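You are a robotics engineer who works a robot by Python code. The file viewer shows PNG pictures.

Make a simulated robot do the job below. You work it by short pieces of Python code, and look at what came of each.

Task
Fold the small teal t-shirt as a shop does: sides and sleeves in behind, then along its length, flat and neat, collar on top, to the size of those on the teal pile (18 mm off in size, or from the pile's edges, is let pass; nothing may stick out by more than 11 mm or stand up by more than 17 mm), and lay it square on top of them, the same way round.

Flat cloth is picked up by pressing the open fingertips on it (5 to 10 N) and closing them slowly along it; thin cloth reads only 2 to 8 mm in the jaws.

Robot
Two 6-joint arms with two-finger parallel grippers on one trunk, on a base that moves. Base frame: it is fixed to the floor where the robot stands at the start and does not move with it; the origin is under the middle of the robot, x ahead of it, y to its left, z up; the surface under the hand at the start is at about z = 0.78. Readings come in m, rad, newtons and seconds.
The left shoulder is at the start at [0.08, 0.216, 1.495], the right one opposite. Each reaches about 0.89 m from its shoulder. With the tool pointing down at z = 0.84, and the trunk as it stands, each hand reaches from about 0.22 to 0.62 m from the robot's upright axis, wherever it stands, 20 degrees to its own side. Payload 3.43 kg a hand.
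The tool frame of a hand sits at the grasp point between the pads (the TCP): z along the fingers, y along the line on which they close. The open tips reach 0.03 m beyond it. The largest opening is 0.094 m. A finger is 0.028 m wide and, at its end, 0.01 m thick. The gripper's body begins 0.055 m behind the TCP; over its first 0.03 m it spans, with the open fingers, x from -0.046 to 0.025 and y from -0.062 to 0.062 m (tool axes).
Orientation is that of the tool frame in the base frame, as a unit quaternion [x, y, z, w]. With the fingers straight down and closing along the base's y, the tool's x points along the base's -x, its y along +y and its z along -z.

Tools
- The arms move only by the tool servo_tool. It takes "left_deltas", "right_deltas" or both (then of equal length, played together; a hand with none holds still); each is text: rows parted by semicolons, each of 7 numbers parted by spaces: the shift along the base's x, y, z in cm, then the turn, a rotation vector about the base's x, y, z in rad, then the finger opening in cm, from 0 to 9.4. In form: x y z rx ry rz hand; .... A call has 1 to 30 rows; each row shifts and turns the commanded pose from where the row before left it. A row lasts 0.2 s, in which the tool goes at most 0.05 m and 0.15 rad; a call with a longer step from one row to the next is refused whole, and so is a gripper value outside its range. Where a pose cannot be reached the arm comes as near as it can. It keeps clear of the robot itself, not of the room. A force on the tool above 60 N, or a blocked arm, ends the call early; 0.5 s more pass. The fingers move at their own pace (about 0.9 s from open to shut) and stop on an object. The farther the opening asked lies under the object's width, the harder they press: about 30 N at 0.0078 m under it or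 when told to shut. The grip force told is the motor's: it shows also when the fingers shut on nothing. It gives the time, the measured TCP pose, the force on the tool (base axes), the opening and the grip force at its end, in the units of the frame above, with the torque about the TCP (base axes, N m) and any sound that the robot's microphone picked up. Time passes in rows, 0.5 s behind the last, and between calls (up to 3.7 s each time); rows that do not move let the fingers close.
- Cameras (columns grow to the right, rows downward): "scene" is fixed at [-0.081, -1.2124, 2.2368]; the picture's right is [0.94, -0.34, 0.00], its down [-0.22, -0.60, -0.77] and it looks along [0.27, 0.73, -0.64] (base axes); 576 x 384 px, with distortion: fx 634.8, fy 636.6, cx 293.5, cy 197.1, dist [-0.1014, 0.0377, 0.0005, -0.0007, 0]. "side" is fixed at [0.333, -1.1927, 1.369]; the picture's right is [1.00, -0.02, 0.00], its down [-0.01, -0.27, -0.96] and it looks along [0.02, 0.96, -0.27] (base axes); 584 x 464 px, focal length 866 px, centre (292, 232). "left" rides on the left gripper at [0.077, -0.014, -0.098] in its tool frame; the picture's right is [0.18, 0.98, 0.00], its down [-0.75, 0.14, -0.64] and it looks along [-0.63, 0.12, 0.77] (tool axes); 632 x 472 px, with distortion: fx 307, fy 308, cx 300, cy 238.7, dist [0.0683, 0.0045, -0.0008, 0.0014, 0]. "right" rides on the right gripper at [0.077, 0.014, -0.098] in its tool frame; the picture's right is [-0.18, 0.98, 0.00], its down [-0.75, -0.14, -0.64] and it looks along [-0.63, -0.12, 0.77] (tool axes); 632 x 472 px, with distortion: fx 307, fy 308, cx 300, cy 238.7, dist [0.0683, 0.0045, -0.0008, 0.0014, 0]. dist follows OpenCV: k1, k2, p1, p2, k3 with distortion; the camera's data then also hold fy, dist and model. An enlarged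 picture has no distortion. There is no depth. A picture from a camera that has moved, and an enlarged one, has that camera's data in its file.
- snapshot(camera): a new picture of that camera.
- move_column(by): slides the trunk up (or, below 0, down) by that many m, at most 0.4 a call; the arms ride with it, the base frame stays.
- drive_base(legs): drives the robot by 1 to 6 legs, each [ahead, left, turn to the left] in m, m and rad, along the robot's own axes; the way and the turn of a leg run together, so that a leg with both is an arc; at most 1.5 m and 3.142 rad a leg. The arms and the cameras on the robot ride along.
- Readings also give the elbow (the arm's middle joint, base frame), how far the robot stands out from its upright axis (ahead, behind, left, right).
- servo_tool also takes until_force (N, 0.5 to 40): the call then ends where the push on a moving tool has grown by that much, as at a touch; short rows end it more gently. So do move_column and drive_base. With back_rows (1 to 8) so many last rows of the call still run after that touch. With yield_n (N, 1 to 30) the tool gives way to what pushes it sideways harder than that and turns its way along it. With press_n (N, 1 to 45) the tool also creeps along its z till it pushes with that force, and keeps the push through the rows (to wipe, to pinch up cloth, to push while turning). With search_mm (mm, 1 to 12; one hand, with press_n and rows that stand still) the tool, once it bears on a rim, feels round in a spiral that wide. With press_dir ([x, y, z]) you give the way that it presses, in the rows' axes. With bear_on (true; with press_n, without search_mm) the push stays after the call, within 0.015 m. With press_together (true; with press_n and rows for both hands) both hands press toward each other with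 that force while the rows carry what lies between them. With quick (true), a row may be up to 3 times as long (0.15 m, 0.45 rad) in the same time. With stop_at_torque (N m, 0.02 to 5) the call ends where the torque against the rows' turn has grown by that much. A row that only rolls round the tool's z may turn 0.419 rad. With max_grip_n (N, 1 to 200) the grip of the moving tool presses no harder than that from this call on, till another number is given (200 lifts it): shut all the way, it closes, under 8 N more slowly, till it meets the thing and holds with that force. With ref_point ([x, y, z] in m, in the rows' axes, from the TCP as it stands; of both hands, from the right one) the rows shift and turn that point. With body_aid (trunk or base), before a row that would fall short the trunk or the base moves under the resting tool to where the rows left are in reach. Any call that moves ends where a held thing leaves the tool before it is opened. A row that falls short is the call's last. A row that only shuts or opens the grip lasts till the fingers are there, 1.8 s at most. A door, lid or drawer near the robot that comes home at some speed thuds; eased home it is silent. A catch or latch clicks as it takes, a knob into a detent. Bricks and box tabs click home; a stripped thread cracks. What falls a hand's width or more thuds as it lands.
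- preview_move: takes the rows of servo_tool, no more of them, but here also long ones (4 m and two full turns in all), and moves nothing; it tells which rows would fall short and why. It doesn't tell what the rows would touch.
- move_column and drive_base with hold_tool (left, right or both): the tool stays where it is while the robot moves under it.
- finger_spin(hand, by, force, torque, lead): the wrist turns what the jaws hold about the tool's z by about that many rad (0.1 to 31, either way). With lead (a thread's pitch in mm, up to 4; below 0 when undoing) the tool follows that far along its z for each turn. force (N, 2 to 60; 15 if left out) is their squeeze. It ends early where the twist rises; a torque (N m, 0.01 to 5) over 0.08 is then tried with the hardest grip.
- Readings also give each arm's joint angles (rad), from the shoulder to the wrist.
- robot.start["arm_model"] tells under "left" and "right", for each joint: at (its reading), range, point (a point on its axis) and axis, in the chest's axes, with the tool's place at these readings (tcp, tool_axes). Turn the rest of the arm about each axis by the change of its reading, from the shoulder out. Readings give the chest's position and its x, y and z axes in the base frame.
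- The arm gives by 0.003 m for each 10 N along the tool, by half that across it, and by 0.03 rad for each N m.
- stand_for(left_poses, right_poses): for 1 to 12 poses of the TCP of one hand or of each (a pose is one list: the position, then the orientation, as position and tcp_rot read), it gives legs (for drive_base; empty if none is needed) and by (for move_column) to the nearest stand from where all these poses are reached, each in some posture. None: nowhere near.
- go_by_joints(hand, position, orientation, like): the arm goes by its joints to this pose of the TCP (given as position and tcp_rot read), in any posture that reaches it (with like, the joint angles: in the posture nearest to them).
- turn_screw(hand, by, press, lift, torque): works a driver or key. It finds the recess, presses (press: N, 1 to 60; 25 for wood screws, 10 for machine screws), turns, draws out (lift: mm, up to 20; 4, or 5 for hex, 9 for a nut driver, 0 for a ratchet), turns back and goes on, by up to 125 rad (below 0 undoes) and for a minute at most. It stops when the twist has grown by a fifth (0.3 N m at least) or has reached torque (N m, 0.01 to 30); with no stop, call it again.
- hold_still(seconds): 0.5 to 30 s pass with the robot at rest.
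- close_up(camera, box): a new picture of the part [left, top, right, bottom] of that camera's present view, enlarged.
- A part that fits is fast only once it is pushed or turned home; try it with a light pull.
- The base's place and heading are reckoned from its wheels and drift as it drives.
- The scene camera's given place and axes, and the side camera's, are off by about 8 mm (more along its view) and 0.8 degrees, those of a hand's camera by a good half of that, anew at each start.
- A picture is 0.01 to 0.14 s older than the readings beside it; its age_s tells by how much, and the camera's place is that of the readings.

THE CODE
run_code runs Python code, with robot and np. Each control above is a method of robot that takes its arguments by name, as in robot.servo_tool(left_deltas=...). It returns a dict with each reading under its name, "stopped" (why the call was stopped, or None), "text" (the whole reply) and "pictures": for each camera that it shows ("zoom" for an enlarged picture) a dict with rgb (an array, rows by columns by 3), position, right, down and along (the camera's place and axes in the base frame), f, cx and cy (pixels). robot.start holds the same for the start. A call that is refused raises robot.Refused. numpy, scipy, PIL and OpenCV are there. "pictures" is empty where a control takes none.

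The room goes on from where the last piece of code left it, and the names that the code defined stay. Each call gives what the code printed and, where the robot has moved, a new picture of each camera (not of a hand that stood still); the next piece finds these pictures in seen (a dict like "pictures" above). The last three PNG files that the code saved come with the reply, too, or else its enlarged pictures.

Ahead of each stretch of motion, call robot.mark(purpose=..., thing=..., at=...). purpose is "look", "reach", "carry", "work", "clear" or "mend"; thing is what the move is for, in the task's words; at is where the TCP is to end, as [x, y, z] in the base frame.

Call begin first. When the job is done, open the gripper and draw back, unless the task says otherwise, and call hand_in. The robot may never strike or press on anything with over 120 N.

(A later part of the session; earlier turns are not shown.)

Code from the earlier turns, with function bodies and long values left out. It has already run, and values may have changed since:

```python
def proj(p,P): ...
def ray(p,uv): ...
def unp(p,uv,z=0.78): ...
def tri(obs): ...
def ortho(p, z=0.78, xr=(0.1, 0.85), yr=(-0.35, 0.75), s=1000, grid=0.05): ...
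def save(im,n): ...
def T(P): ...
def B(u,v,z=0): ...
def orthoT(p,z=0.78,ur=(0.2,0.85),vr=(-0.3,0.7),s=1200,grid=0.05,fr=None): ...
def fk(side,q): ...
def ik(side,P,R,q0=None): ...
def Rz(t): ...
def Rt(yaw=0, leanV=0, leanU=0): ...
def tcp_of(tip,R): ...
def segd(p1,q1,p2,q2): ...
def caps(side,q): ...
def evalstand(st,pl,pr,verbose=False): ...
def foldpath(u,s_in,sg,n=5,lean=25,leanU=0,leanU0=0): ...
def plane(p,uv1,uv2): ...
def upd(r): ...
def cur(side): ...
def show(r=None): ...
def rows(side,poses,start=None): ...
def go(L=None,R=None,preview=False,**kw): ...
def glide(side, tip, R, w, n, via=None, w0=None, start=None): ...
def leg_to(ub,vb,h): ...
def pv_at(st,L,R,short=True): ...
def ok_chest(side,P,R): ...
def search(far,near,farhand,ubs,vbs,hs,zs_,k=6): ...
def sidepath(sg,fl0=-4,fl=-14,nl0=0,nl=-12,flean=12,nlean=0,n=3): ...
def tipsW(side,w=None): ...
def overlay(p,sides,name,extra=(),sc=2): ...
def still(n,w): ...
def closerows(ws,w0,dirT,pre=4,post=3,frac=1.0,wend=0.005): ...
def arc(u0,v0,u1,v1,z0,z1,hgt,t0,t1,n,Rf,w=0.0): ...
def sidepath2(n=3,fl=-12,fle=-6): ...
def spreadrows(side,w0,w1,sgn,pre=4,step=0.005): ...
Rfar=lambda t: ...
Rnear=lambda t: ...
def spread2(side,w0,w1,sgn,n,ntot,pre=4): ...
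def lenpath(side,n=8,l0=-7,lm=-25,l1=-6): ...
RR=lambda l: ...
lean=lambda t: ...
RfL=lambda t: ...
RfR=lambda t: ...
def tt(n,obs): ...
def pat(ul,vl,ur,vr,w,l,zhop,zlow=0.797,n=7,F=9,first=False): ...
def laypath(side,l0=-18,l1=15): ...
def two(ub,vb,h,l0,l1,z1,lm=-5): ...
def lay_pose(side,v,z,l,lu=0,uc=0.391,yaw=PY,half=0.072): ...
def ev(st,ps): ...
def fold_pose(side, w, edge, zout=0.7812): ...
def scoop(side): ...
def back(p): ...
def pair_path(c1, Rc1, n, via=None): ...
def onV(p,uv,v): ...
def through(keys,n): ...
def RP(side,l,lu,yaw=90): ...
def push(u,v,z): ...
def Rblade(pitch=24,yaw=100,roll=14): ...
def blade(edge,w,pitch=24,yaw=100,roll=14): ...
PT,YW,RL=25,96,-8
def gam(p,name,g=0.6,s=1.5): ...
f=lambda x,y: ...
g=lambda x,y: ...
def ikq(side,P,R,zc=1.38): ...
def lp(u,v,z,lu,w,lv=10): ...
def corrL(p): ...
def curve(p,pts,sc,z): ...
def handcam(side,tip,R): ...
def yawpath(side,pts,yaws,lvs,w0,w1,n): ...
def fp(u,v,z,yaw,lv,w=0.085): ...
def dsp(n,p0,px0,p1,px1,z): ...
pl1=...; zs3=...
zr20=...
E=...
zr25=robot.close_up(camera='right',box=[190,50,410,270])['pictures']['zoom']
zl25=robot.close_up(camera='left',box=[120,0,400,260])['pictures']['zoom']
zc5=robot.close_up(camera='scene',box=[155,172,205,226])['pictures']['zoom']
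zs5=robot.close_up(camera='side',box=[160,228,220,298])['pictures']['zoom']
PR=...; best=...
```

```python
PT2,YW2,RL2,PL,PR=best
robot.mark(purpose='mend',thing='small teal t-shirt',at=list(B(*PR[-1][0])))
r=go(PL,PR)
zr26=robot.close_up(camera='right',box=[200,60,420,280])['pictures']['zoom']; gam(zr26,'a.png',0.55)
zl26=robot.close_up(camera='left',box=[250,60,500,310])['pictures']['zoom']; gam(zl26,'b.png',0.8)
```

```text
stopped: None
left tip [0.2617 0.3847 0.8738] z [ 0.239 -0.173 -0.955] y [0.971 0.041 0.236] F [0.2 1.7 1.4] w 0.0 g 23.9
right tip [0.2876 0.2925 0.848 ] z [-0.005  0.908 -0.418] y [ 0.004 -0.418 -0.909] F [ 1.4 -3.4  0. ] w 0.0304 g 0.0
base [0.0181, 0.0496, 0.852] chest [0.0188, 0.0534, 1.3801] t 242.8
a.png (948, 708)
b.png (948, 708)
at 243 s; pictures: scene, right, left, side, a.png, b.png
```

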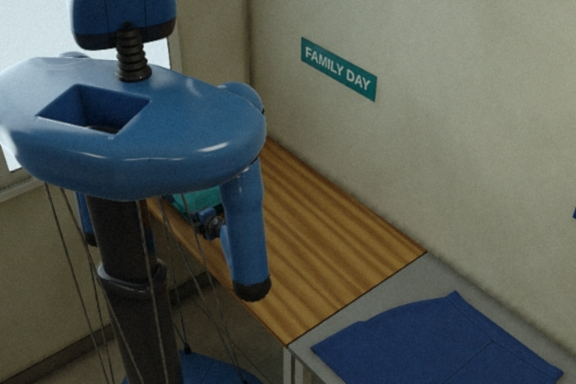

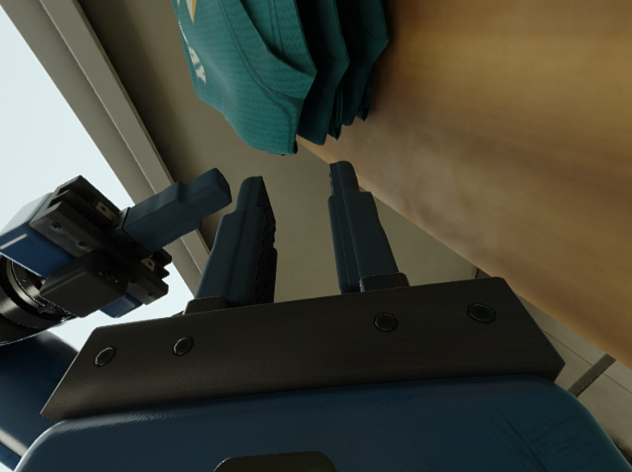

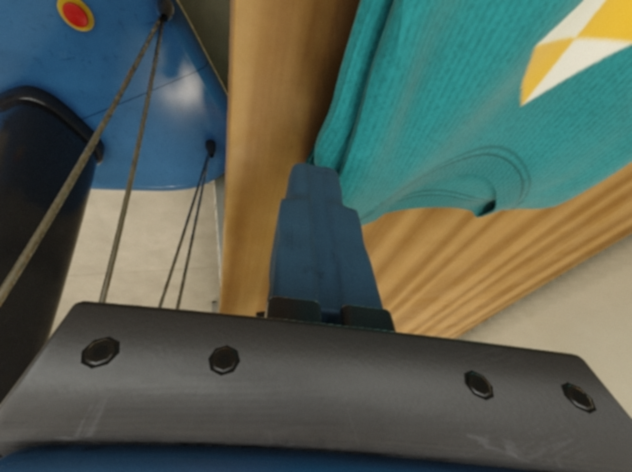

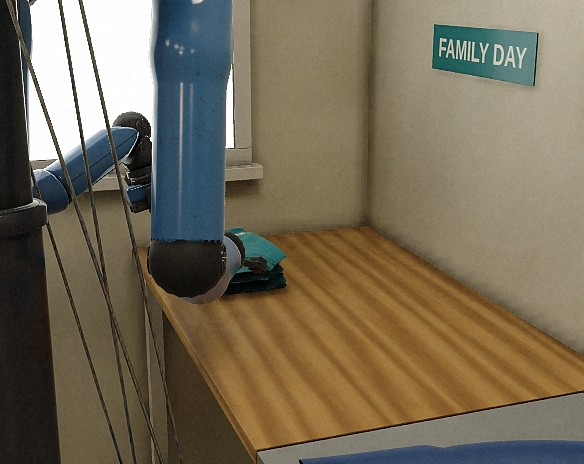

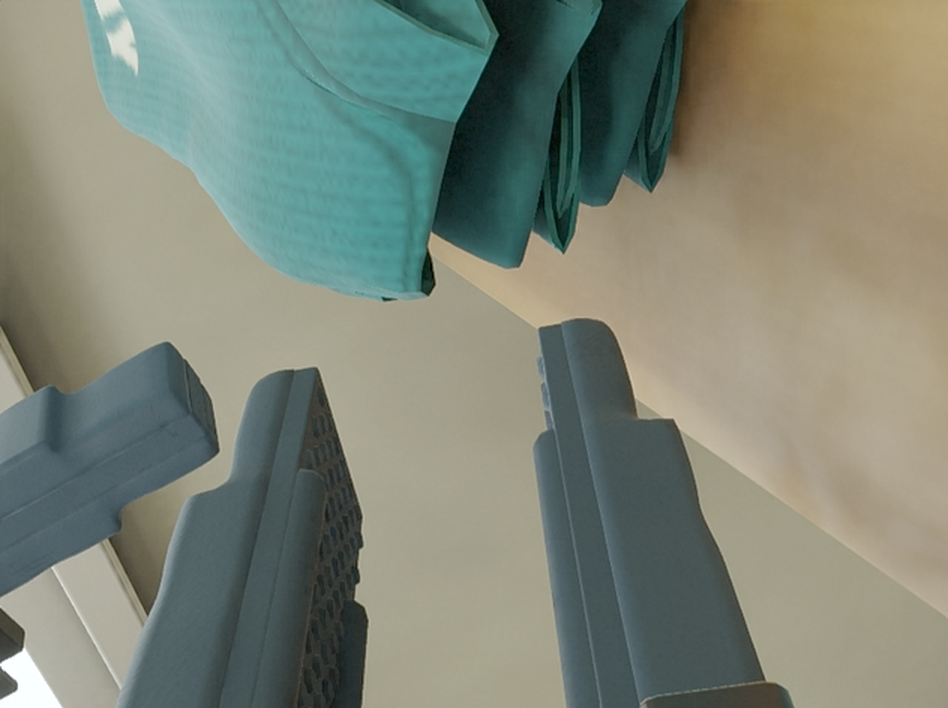

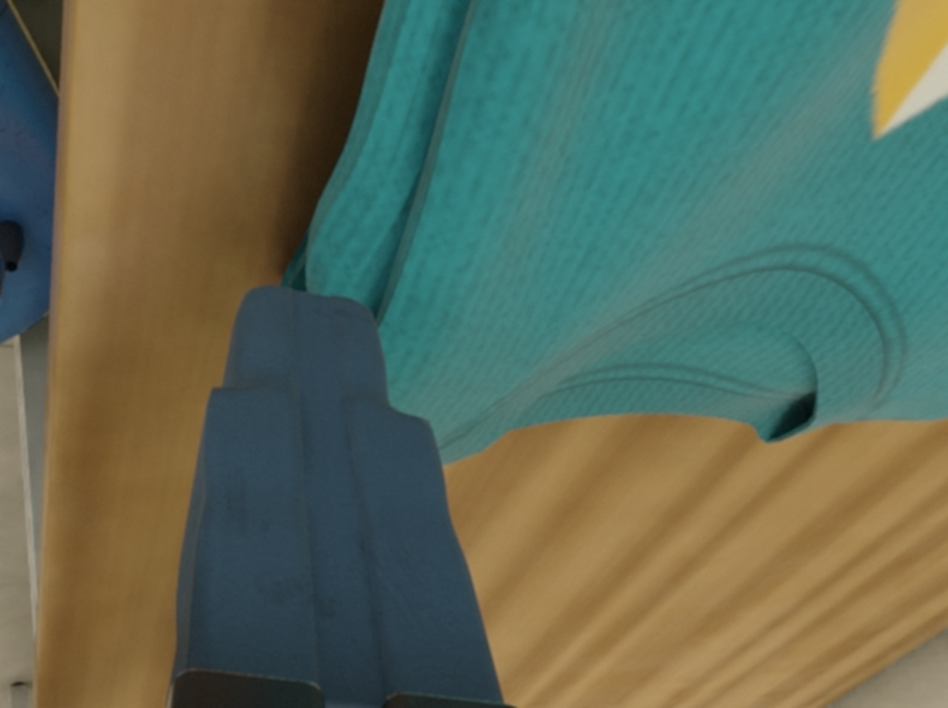

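```python
tt('corner',[(zr26,f(424,295)),(pl1,g(952,250)),(zs3,g(290,557))])
tt('junction',[(zr26,f(455,122)),(pl1,g(872,184)),(zs3,g(416,582))])
tt('tip',[(zr26,f(497,35)),(pl1,g(851,134)),(zs3,g(469,608))])
for px in [(437,200),(426,255),(435,285),(428,297)]:
    print(px,[onV(zr26,f(*px),v_).round(4).tolist() for v_ in (0.314,0.32,0.326)])
print('up near nose',[onV(zr26,f(562,252),v_).round(4).tolist() for v_ in (0.32,0.325)],'shoulder',[onV(zr26,f(515,267),v_).round(4).tolist() for v_ in (0.325,0.33)])
print('hem L',[T(unp(zl26,f(*px),0.829)).round(4)[:2].tolist() for px in [(307,280),(313,220),(345,140),(365,70),(383,0)]])
print('top L',[T(unp(zl26,f(*px),0.843)).round(4)[:2].tolist() for px in [(378,320),(400,250),(425,160),(450,70),(472,0)]])
print('pile L',[T(unp(zl26,f(*px),0.808)).round(4)[:2].tolist() for px in [(283,285),(305,235)]])
```

```text
corner [0.2914 0.3202 0.8371] [0.0019 0.0021 0.0012]
junction [0.32   0.3088 0.8311] [0.0017 0.0022 0.0015]
tip [0.3307 0.2992 0.8268] [0.0025 0.0029 0.0021]
(437, 200) [[0.3101, 0.314, 0.8346], [0.3078, 0.32, 0.8323], [0.3055, 0.326, 0.83]]
(426, 255) [[0.3025, 0.314, 0.838], [0.2999, 0.32, 0.8359], [0.2974, 0.326, 0.8338]]
(435, 285) [[0.2974, 0.314, 0.8375], [0.2946, 0.32, 0.8354], [0.2918, 0.326, 0.8332]]
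(428, 297) [[0.2959, 0.314, 0.839], [0.293, 0.32, 0.837], [0.2901, 0.326, 0.8349]]
up near nose [[0.2921, 0.32, 0.8115], [0.2897, 0.325, 0.8089]] shoulder [[0.2902, 0.325, 0.8184], [0.2878, 0.33, 0.8161]]
hem L [[0.2851, 0.3701], [0.2824, 0.3848], [0.2839, 0.4022], [0.2837, 0.4154], [0.2831, 0.4271]]
top L [[0.297, 0.3715], [0.2957, 0.3888], [0.2937, 0.4076], [0.292, 0.4234], [0.2912, 0.4341]]
pile L [[0.2887, 0.3526], [0.2905, 0.3671]]
at 243 s; pictures: none, as the robot has not moved
```

```python
PL=[lp(0.259,0.383,0.858,-11,0,11),lp(0.258,0.380,0.840,-7,0,12),lp(0.260,0.378,0.824,-3,0,12),lp(0.265,0.378,0.816,0,0,12),lp(0.269,0.378,0.820,0,0,12),lp(0.273,0.378,0.825,0,0,12),lp(0.277,0.378,0.829,0,0,12),lp(0.282,0.378,0.8295,0,0,12),lp(0.286,0.378,0.8295,0,0,12)]
robot.mark(purpose='mend',thing='small teal t-shirt',at=list(B(*PL[-1][0])))
r=go(PL,None,preview=True)
if 'every row' in r['text']:
    r=go(PL,None)
    zr27=robot.close_up(camera='right',box=[200,60,420,280])['pictures']['zoom']; gam(zr27,'a.png',0.55)
    zl27=robot.close_up(camera='left',box=[250,60,500,310])['pictures']['zoom']; gam(zl27,'b.png',0.8)
```

```text
every row is in reach
stopped: None
left tip [0.2872 0.3787 0.8299] z [-0.001 -0.206 -0.978] y [ 1.     0.001 -0.001] F [-0.6  1.   1.1] w 0.0 g 23.2
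right tip [0.2882 0.2935 0.8477] z [-0.005  0.908 -0.418] y [ 0.004 -0.418 -0.909] F [ 1.9 -2.4 -0.2] w 0.0304 g 0.1
base [0.0181, 0.0496, 0.852] chest [0.019, 0.0536, 1.3801] t 245.0
a.png (948, 708)
b.png (948, 708)
at 245 s; pictures: scene, left, side, a.png, b.png
```

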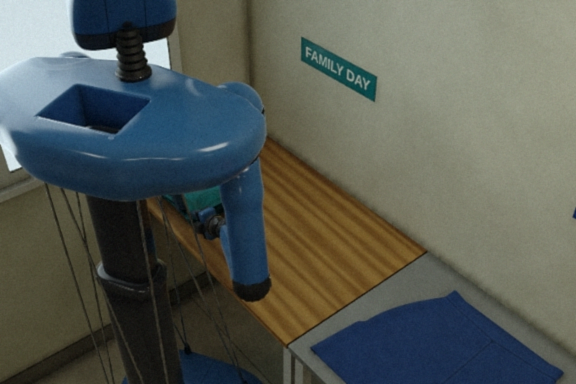

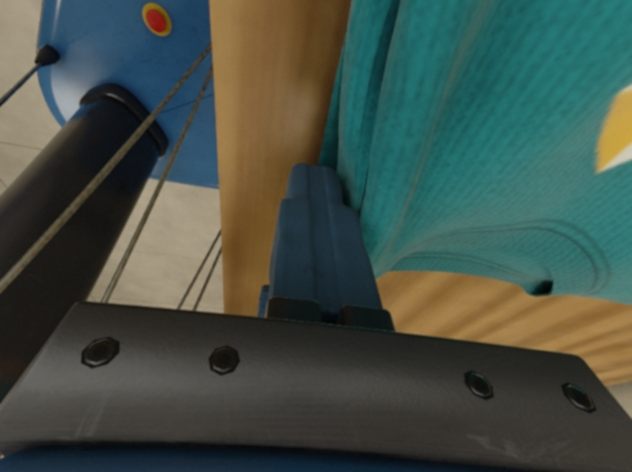

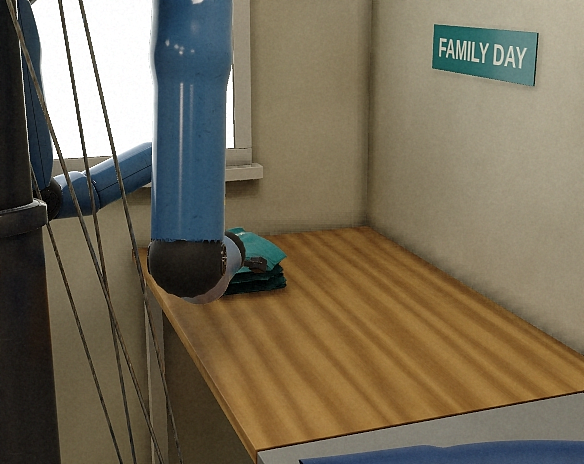

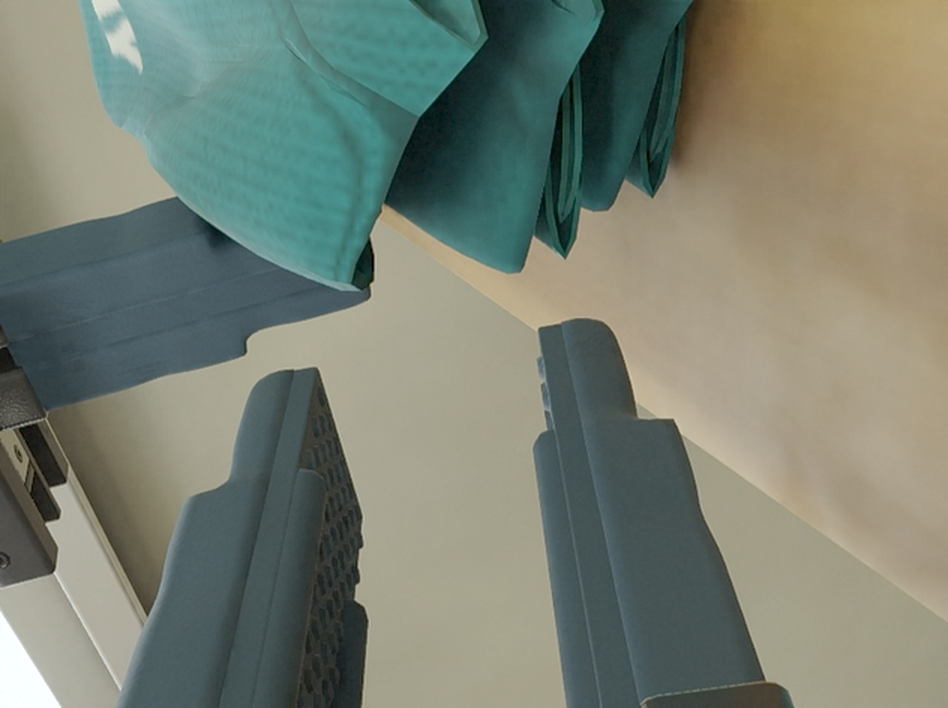

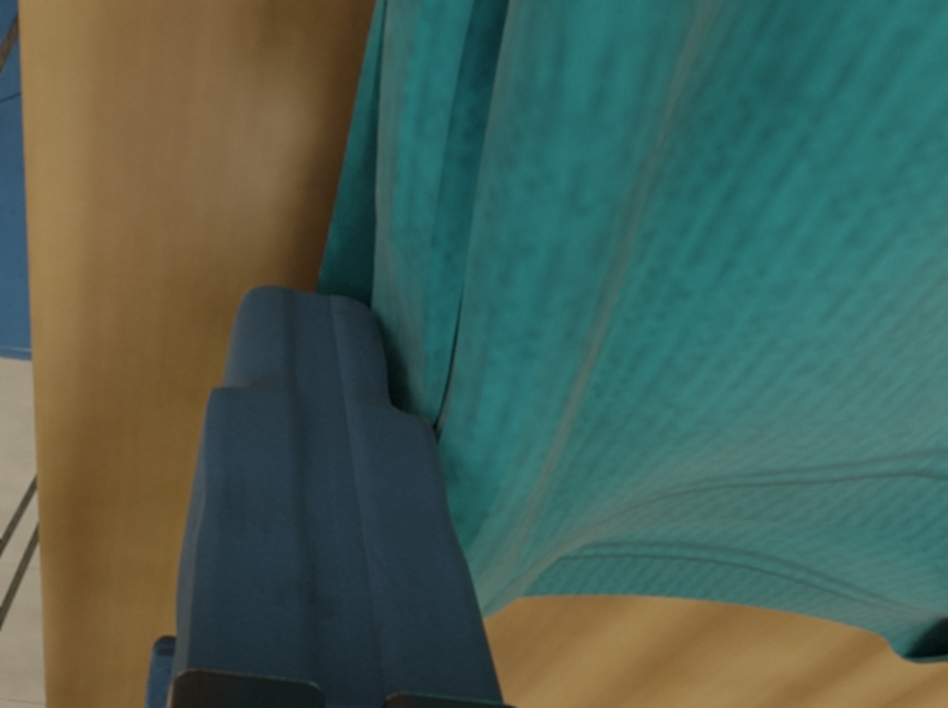

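```python
for px in [(350,290),(372,280),(375,230),(385,200),(417,115)]:
    print(px,[onV(zr27,f(*px),v_).round(4).tolist() for v_ in (0.312,0.318,0.324)])
E=[((0.292,0.297,0.8345),0.03),((0.297,0.308,0.8345),0.032),((0.301,0.319,0.8345),0.034),((0.304,0.329,0.836),0.034),((0.306,0.332,0.843),0.03),((0.308,0.334,0.851),0.022),((0.310,0.335,0.858),0.012),((0.311,0.336,0.863),0.004),((0.312,0.336,0.866),0.0),((0.312,0.336,0.867),0.0),((0.314,0.336,0.871),0.0),((0.320,0.3365,0.880),0.0),((0.328,0.337,0.888),0.0),((0.337,0.3375,0.894),0.0),((0.346,0.338,0.898),0.0)]
PR=[blade(e,w,PT2,YW2,RL2)+(w,) for e,w in E]
l0=lp(0.286,0.378,0.8295,0,0,12)
PL=[l0]*6+[lp(0.284,0.378,0.8305,-3,0,12),lp(0.280,0.378,0.832,-7,0,12),lp(0.274,0.378,0.836,-11,0,11),lp(0.270,0.378,0.842,-15,0,10),lp(0.269,0.378,0.848,-18,0,10),lp(0.271,0.377,0.852,-20,0,10),lp(0.275,0.377,0.854,-22,0,10),lp(0.281,0.376,0.854,-23,0,10),lp(0.287,0.376,0.853,-23,0,10)]
robot.mark(purpose='mend',thing='small teal t-shirt',at=list(B(*PR[-1][0])))
r=go(PL,PR,preview=True)
if 'every row' in r['text']:
    r=go(PL,PR,until_force=10)
    zr28=robot.close_up(camera='right',box=[240,100,500,320])['pictures']['zoom']; gam(zr28,'a.png',0.55)
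    zl28=robot.close_up(camera='left',box=[200,0,500,300])['pictures']['zoom']; gam(zl28,'b.png',0.8)
    zc6=robot.close_up(camera='scene',box=[155,172,215,226])['pictures']['zoom']; gam(zc6,'c.png',0.55,1.5)
```

```text
(350, 290) [[0.3033, 0.312, 0.8516], [0.3006, 0.318, 0.85], [0.298, 0.324, 0.8485]]
(372, 280) [[0.3036, 0.312, 0.8479], [0.3009, 0.318, 0.8462], [0.2983, 0.324, 0.8444]]
(375, 230) [[0.3106, 0.312, 0.8457], [0.3083, 0.318, 0.8439], [0.306, 0.324, 0.842]]
(385, 200) [[0.3143, 0.312, 0.8432], [0.3121, 0.318, 0.8413], [0.3099, 0.324, 0.8393]]
(417, 115) [[0.324, 0.312, 0.8359], [0.3223, 0.318, 0.8337], [0.3205, 0.324, 0.8315]]
every row is in reach
stopped: None
left tip [0.2865 0.3759 0.8525] z [ 0.387 -0.161 -0.908] y [0.922 0.063 0.382] F [1.  0.6 0.9] w 0.0 g 23.5
right tip [0.3465 0.3376 0.8983] z [-0.003  0.904 -0.427] y [ 0.002 -0.427 -0.904] F [ 1.1 -2.1  0.9] w 0.0024 g 30.2
base [0.0181, 0.0496, 0.852] chest [0.019, 0.0536, 1.3801] t 251.2
a.png (948, 708)
b.png (948, 708)
c.png (864, 576)
at 252 s; pictures: scene, right, left, side, a.png, b.png, c.png
```

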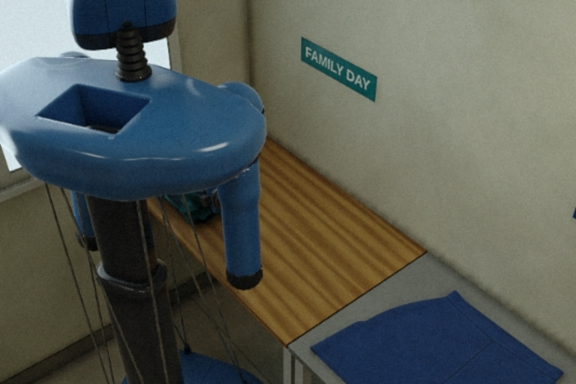

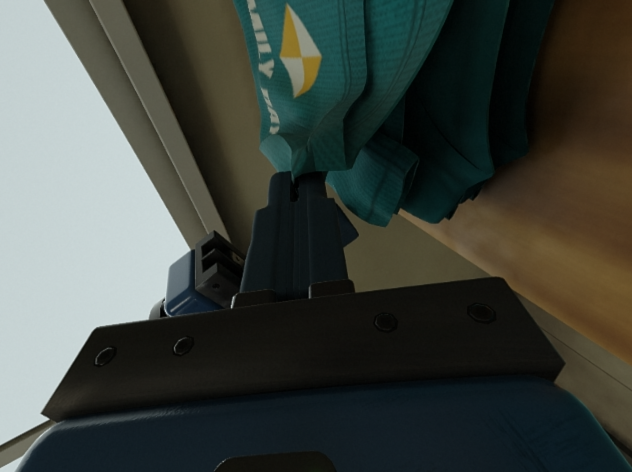

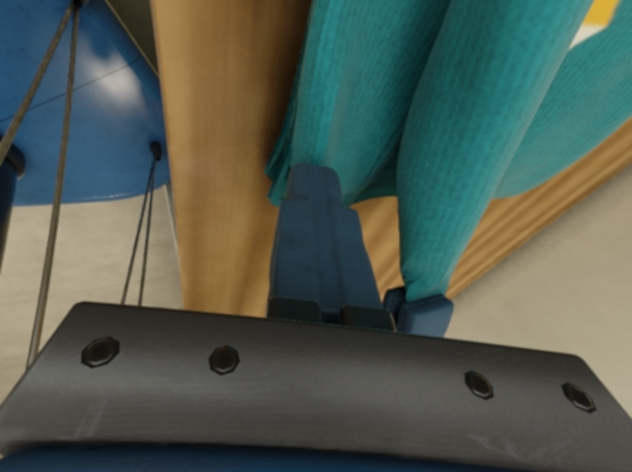

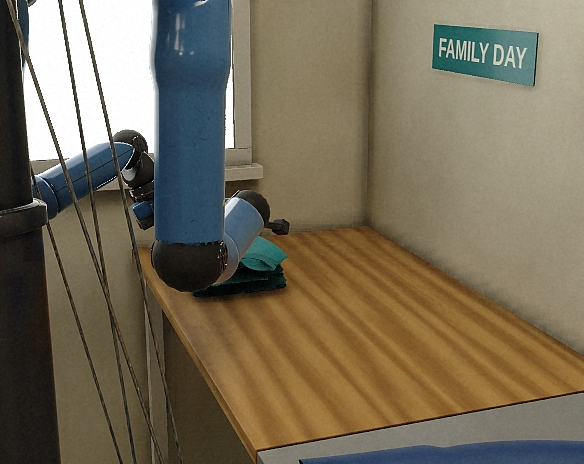

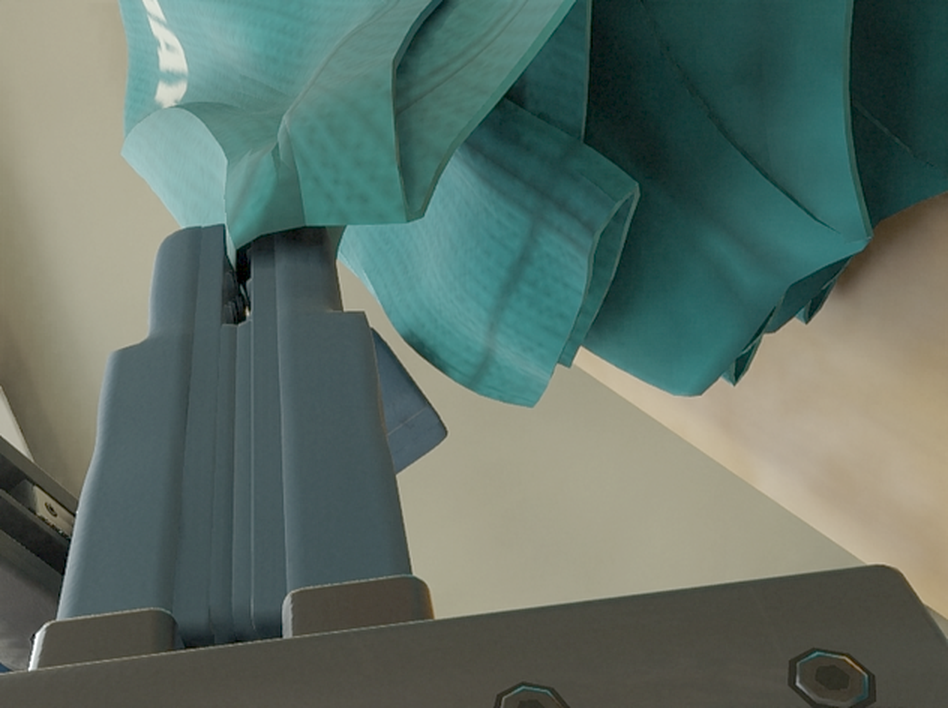

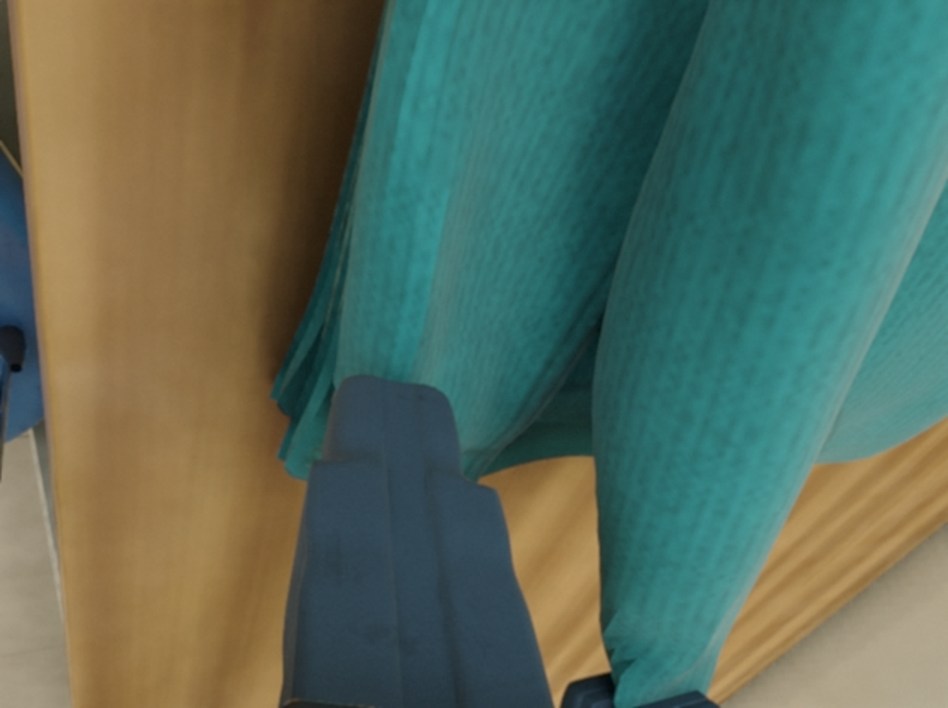

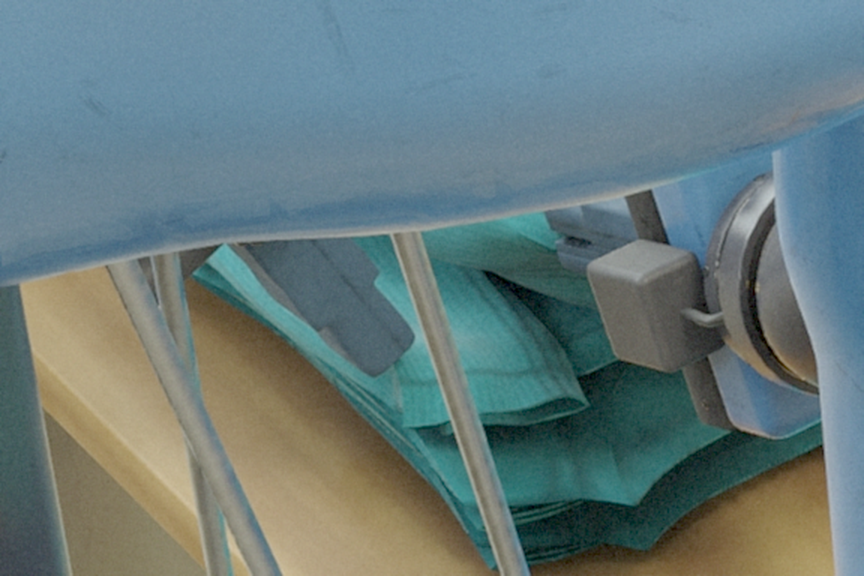

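```python
for px in [(638,187),(584,142),(505,98)]: print('free edge',T(unp(zr28,f(*px),0.8265)).round(4))
print('nose',[onV(zr28,f(533,406),v_).round(4).tolist() for v_ in (0.34,0.345,0.35)])
print('pile shoulder',[onV(zr28,f(688,396),v_).round(4).tolist() for v_ in (0.33,)])
print('hem L',[T(unp(zl28,f(*px),0.831)).round(4)[:2].tolist() for px in [(335,380),(348,260),(362,140),(380,50),(393,0)]])
PL=[lp(0.291,0.376,0.846,-23,0,10),lp(0.294,0.376,0.839,-23,0,10),lp(0.296,0.376,0.8348,-23,0,10)]
PL+=[lp(0.296+0.005*i,0.376+0.0004*i,0.8343,-23-0.3*i,0,10) for i in range(1,7)]
robot.mark(purpose='mend',thing='small teal t-shirt',at=list(B(*PL[-1][0])))
r=go(PL,None,preview=True)
if 'every row' in r['text']:
    r=go(PL,None,until_force=7)
    zr29=robot.close_up(camera='right',box=[240,100,500,320])['pictures']['zoom']; gam(zr29,'a.png',0.55)
    zl29=robot.close_up(camera='left',box=[150,0,450,300])['pictures']['zoom']; gam(zl29,'b.png',0.8)
    zc7=robot.close_up(camera='scene',box=[155,172,215,226])['pictures']['zoom']; gam(zc7,'c.png',0.55,1.5)
```

```text
free edge [0.3356 0.3384 0.8265]
free edge [0.3393 0.3524 0.8265]
free edge [0.3411 0.3757 0.8265]
nose [[0.297, 0.34, 0.8473], [0.2919, 0.345, 0.8436], [0.2869, 0.35, 0.8398]]
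pile shoulder [[0.2913, 0.33, 0.8185]]
hem L [[0.2904, 0.3754], [0.2865, 0.4028], [0.2837, 0.4237], [0.2832, 0.4365], [0.2834, 0.4428]]
every row is in reach
stopped: None
left tip [0.3258 0.3783 0.8337] z [ 0.424 -0.155 -0.892] y [0.906 0.081 0.416] F [-1.3  0.3 -0.3] w 0.0 g 23.0
right tip [0.3462 0.3375 0.8982] z [-0.001  0.904 -0.428] y [ 0.    -0.428 -0.904] F [ 0.9 -2.1  1. ] w 0.0024 g 30.3
base [0.0181, 0.0496, 0.852] chest [0.0189, 0.0536, 1.3801] t 254.0
a.png (948, 708)
b.png (948, 708)
c.png (864, 576)
at 254 s; pictures: scene, left, side, a.png, b.png, c.png
```

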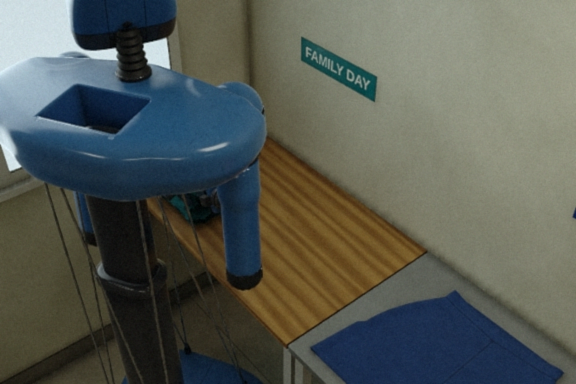

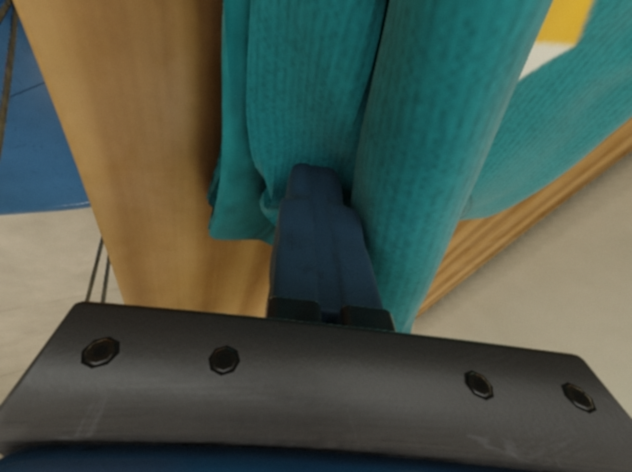

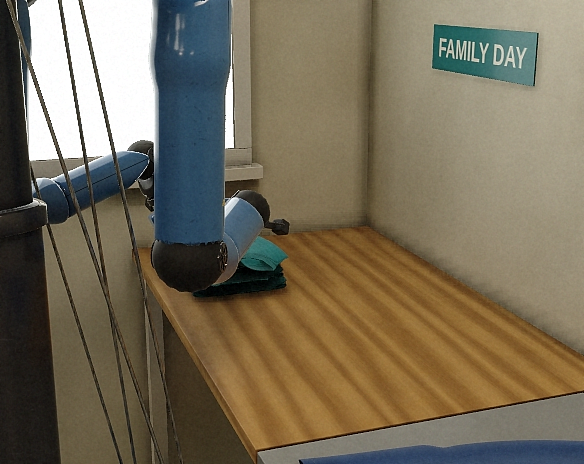

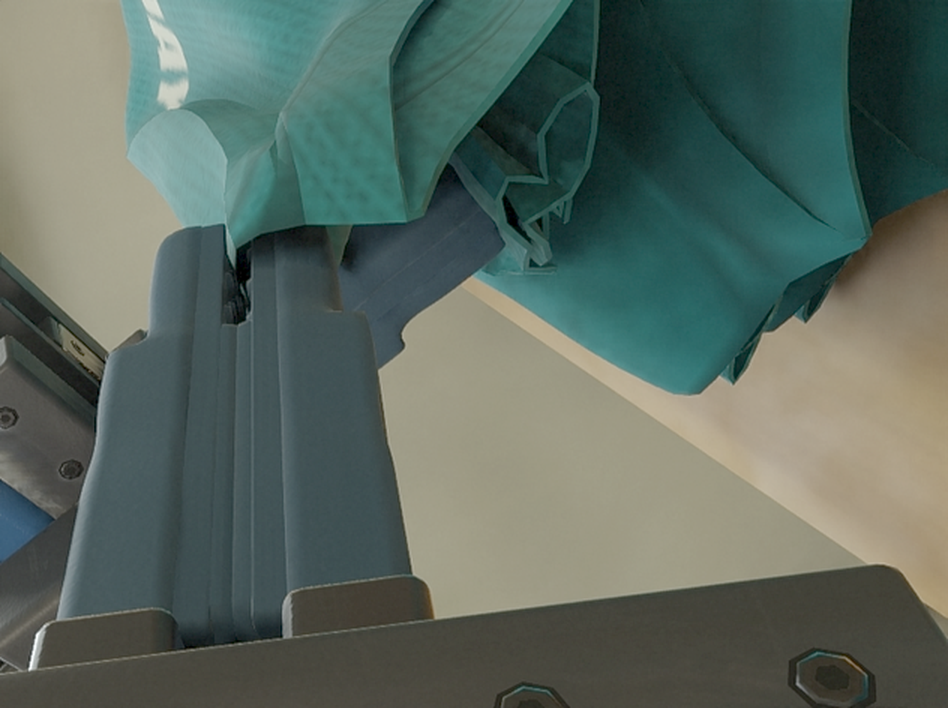

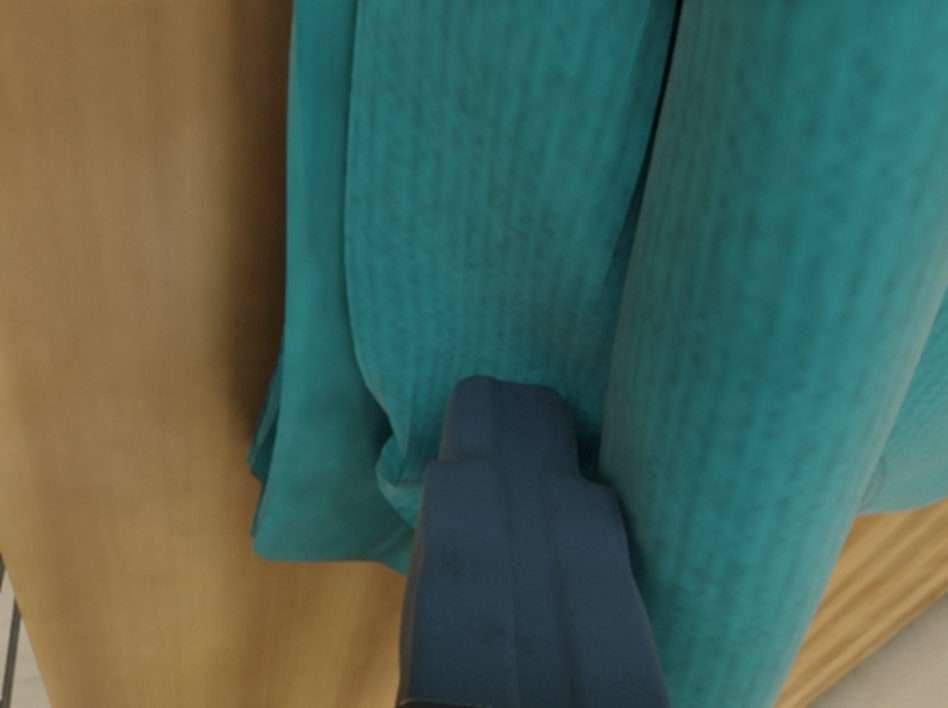

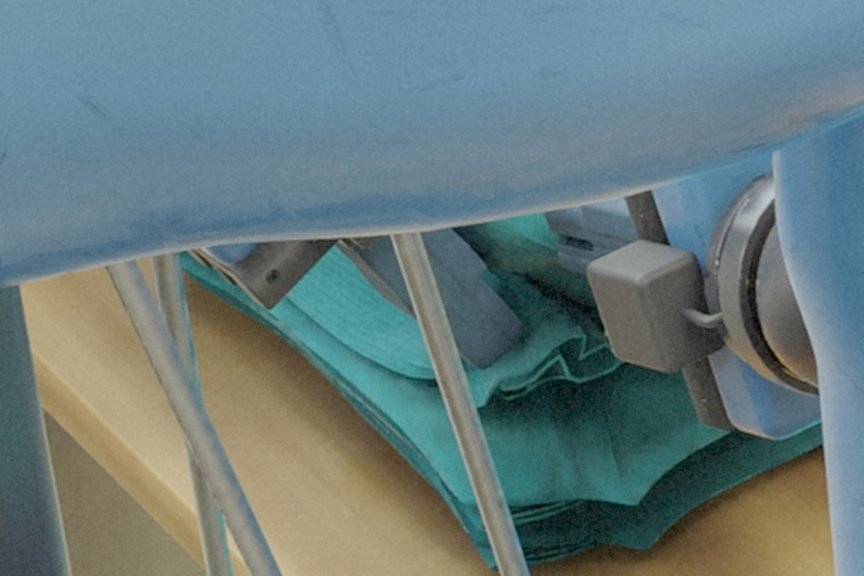

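```python
PL=[lp(0.3245,0.378,0.836,-24.5,0,10),lp(0.322,0.378,0.841,-24.5,0,10),lp(0.317,0.378,0.849,-24,0,10),lp(0.305,0.380,0.858,-22,0,10),lp(0.287,0.385,0.867,-18,0,10),lp(0.270,0.391,0.873,-13,0,10),lp(0.260,0.396,0.877,-9,0,10)]
robot.mark(purpose='mend',thing='small teal t-shirt',at=list(B(*PL[-1][0])))
r=go(PL,None)
zr30=robot.close_up(camera='right',box=[240,100,500,320])['pictures']['zoom']; gam(zr30,'a.png',0.55)
zl30=robot.close_up(camera='left',box=[260,0,560,300])['pictures']['zoom']; gam(zl30,'b.png',0.8)
zc8=robot.close_up(camera='scene',box=[155,172,215,226])['pictures']['zoom']; gam(zc8,'c.png',0.55,1.5)
zs8=robot.close_up(camera='side',box=[215,225,305,305])['pictures']['zoom']
```

```text
stopped: None
left tip [0.2601 0.3957 0.8772] z [ 0.158 -0.173 -0.972] y [0.988 0.024 0.156] F [-0.2  0.5  0.2] w 0.0 g 23.5
right tip [0.3464 0.3376 0.8981] z [-0.001  0.904 -0.428] y [ 0.    -0.428 -0.904] F [ 0.7 -2.3  0.9] w 0.0024 g 29.6
base [0.0181, 0.0496, 0.852] chest [0.0191, 0.0539, 1.3801] t 255.8
a.png (948, 708)
b.png (948, 708)
c.png (864, 576)
at 256 s; pictures: scene, left, side, a.png, b.png, c.png
```

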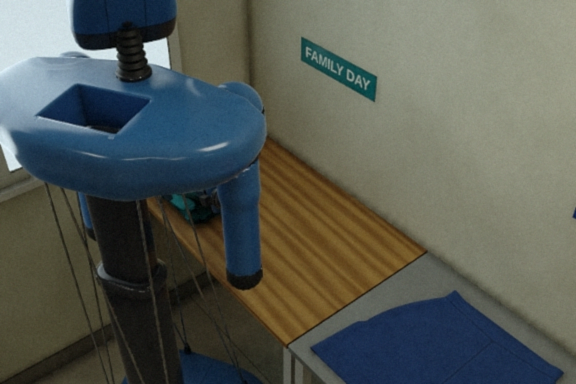

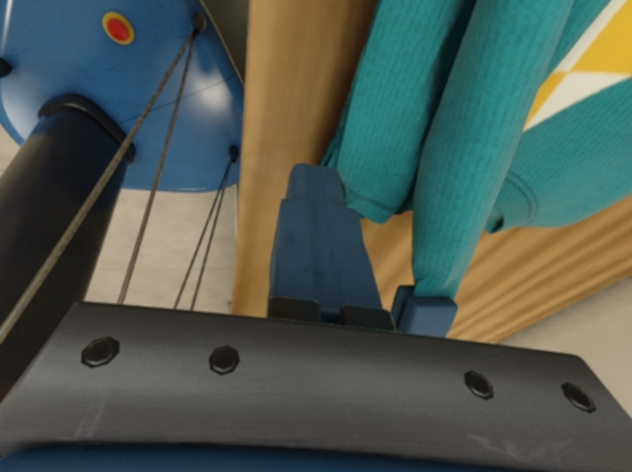

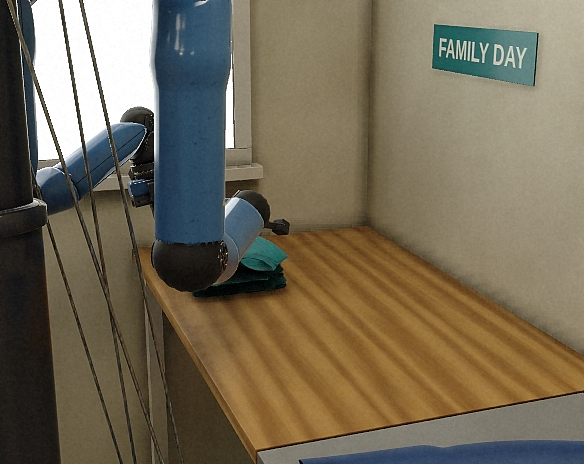

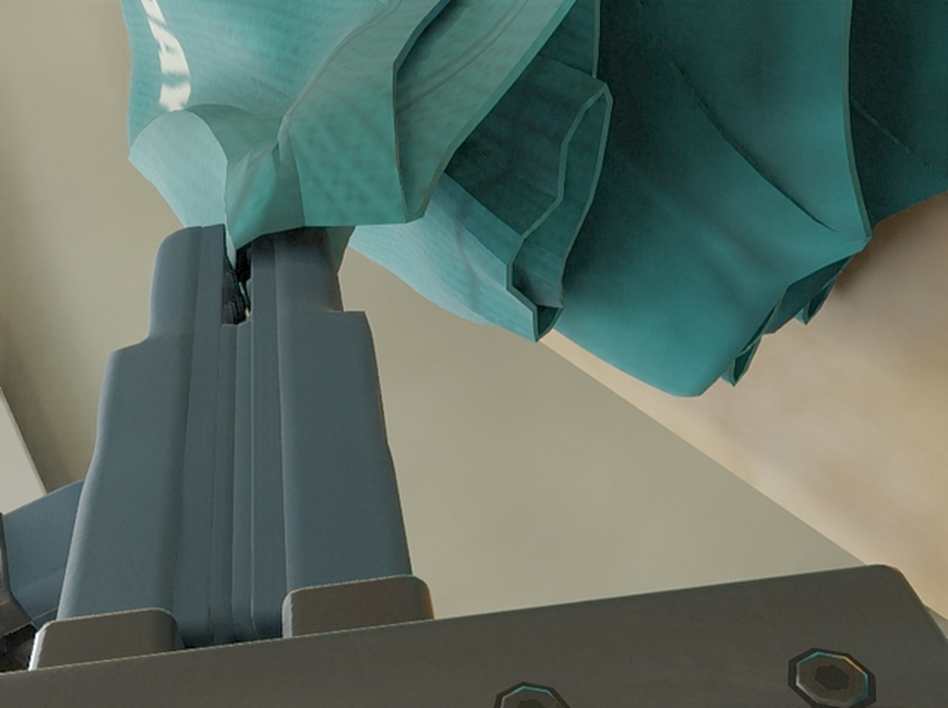

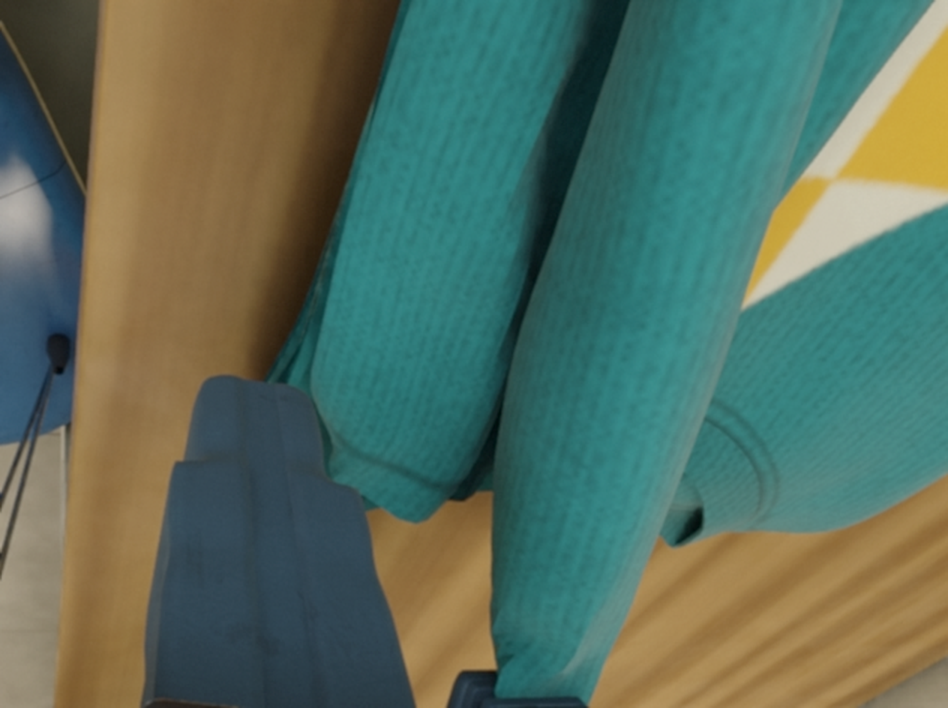

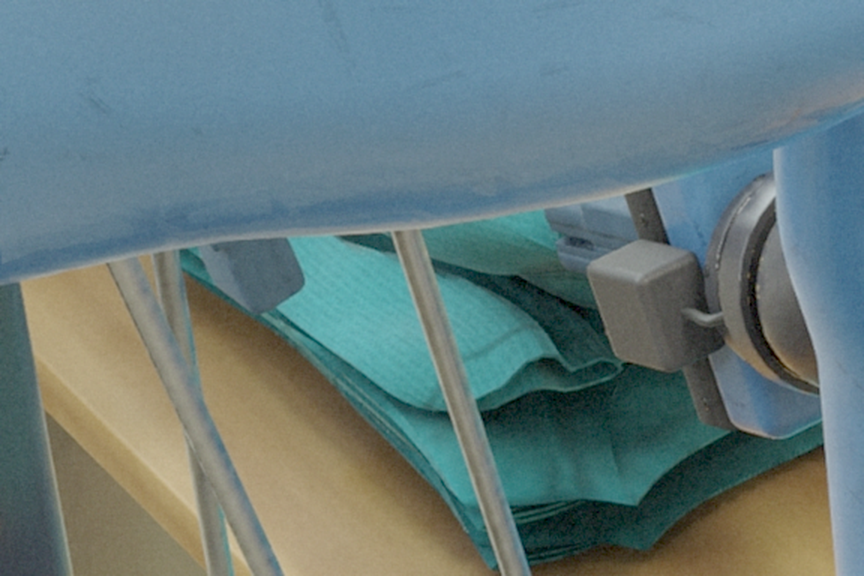

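```python
print('hem L',[T(unp(zl30,f(*px),0.833)).round(4)[:2].tolist() for px in [(312,390),(325,300),(345,200),(375,100),(400,0)]])
E=[((0.339,0.3375,0.895),0),((0.329,0.337,0.889),0),((0.318,0.336,0.881),0),((0.308,0.335,0.872),0),((0.300,0.3335,0.863),0),((0.294,0.332,0.855),0),((0.291,0.331,0.849),0),((0.290,0.3305,0.846),0),((0.290,0.3305,0.845),0.008),((0.290,0.330,0.8445),0.015),((0.290,0.324,0.844),0.02),((0.290,0.313,0.8435),0.025),((0.291,0.297,0.8435),0.03),((0.294,0.277,0.845),0.03)]
PR=[blade(e,w,PT2,YW2,RL2)+(w,) for e,w in E]
robot.mark(purpose='mend',thing='small teal t-shirt',at=list(B(*PR[7][0])))
r=go(None,PR,preview=True)
if 'every row' in r['text']:
    r=go(None,PR)
    zr31=robot.close_up(camera='right',box=[180,0,440,220])['pictures']['zoom']; gam(zr31,'a.png',0.55)
    zl31=robot.close_up(camera='left',box=[260,0,632,300])['pictures']['zoom']; gam(zl31,'b.png',0.8)
    zs9=robot.close_up(camera='side',box=[215,225,305,305])['pictures']['zoom']; gam(zs9,'c.png',0.65)
```

```text
hem L [[0.2952, 0.3784], [0.2903, 0.4041], [0.2872, 0.4271], [0.2866, 0.4462], [0.2852, 0.4619]]
every row is in reach
stopped: None
left tip [0.2602 0.3955 0.8771] z [ 0.156 -0.171 -0.973] y [0.988 0.025 0.154] F [-0.9  1.5  0.2] w 0.0 g 23.8
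right tip [0.2936 0.2832 0.8589] z [ 0.001  0.907 -0.422] y [ 0.005 -0.422 -0.907] F [ 2.3 -2.9  0.3] w 0.0296 g 0.1
base [0.0181, 0.0496, 0.852] chest [0.019, 0.0537, 1.3801] t 259.2
a.png (948, 708)
b.png (948, 708)
c.png (876, 696)
at 259 s; pictures: scene, right, side, a.png, b.png, c.png
```

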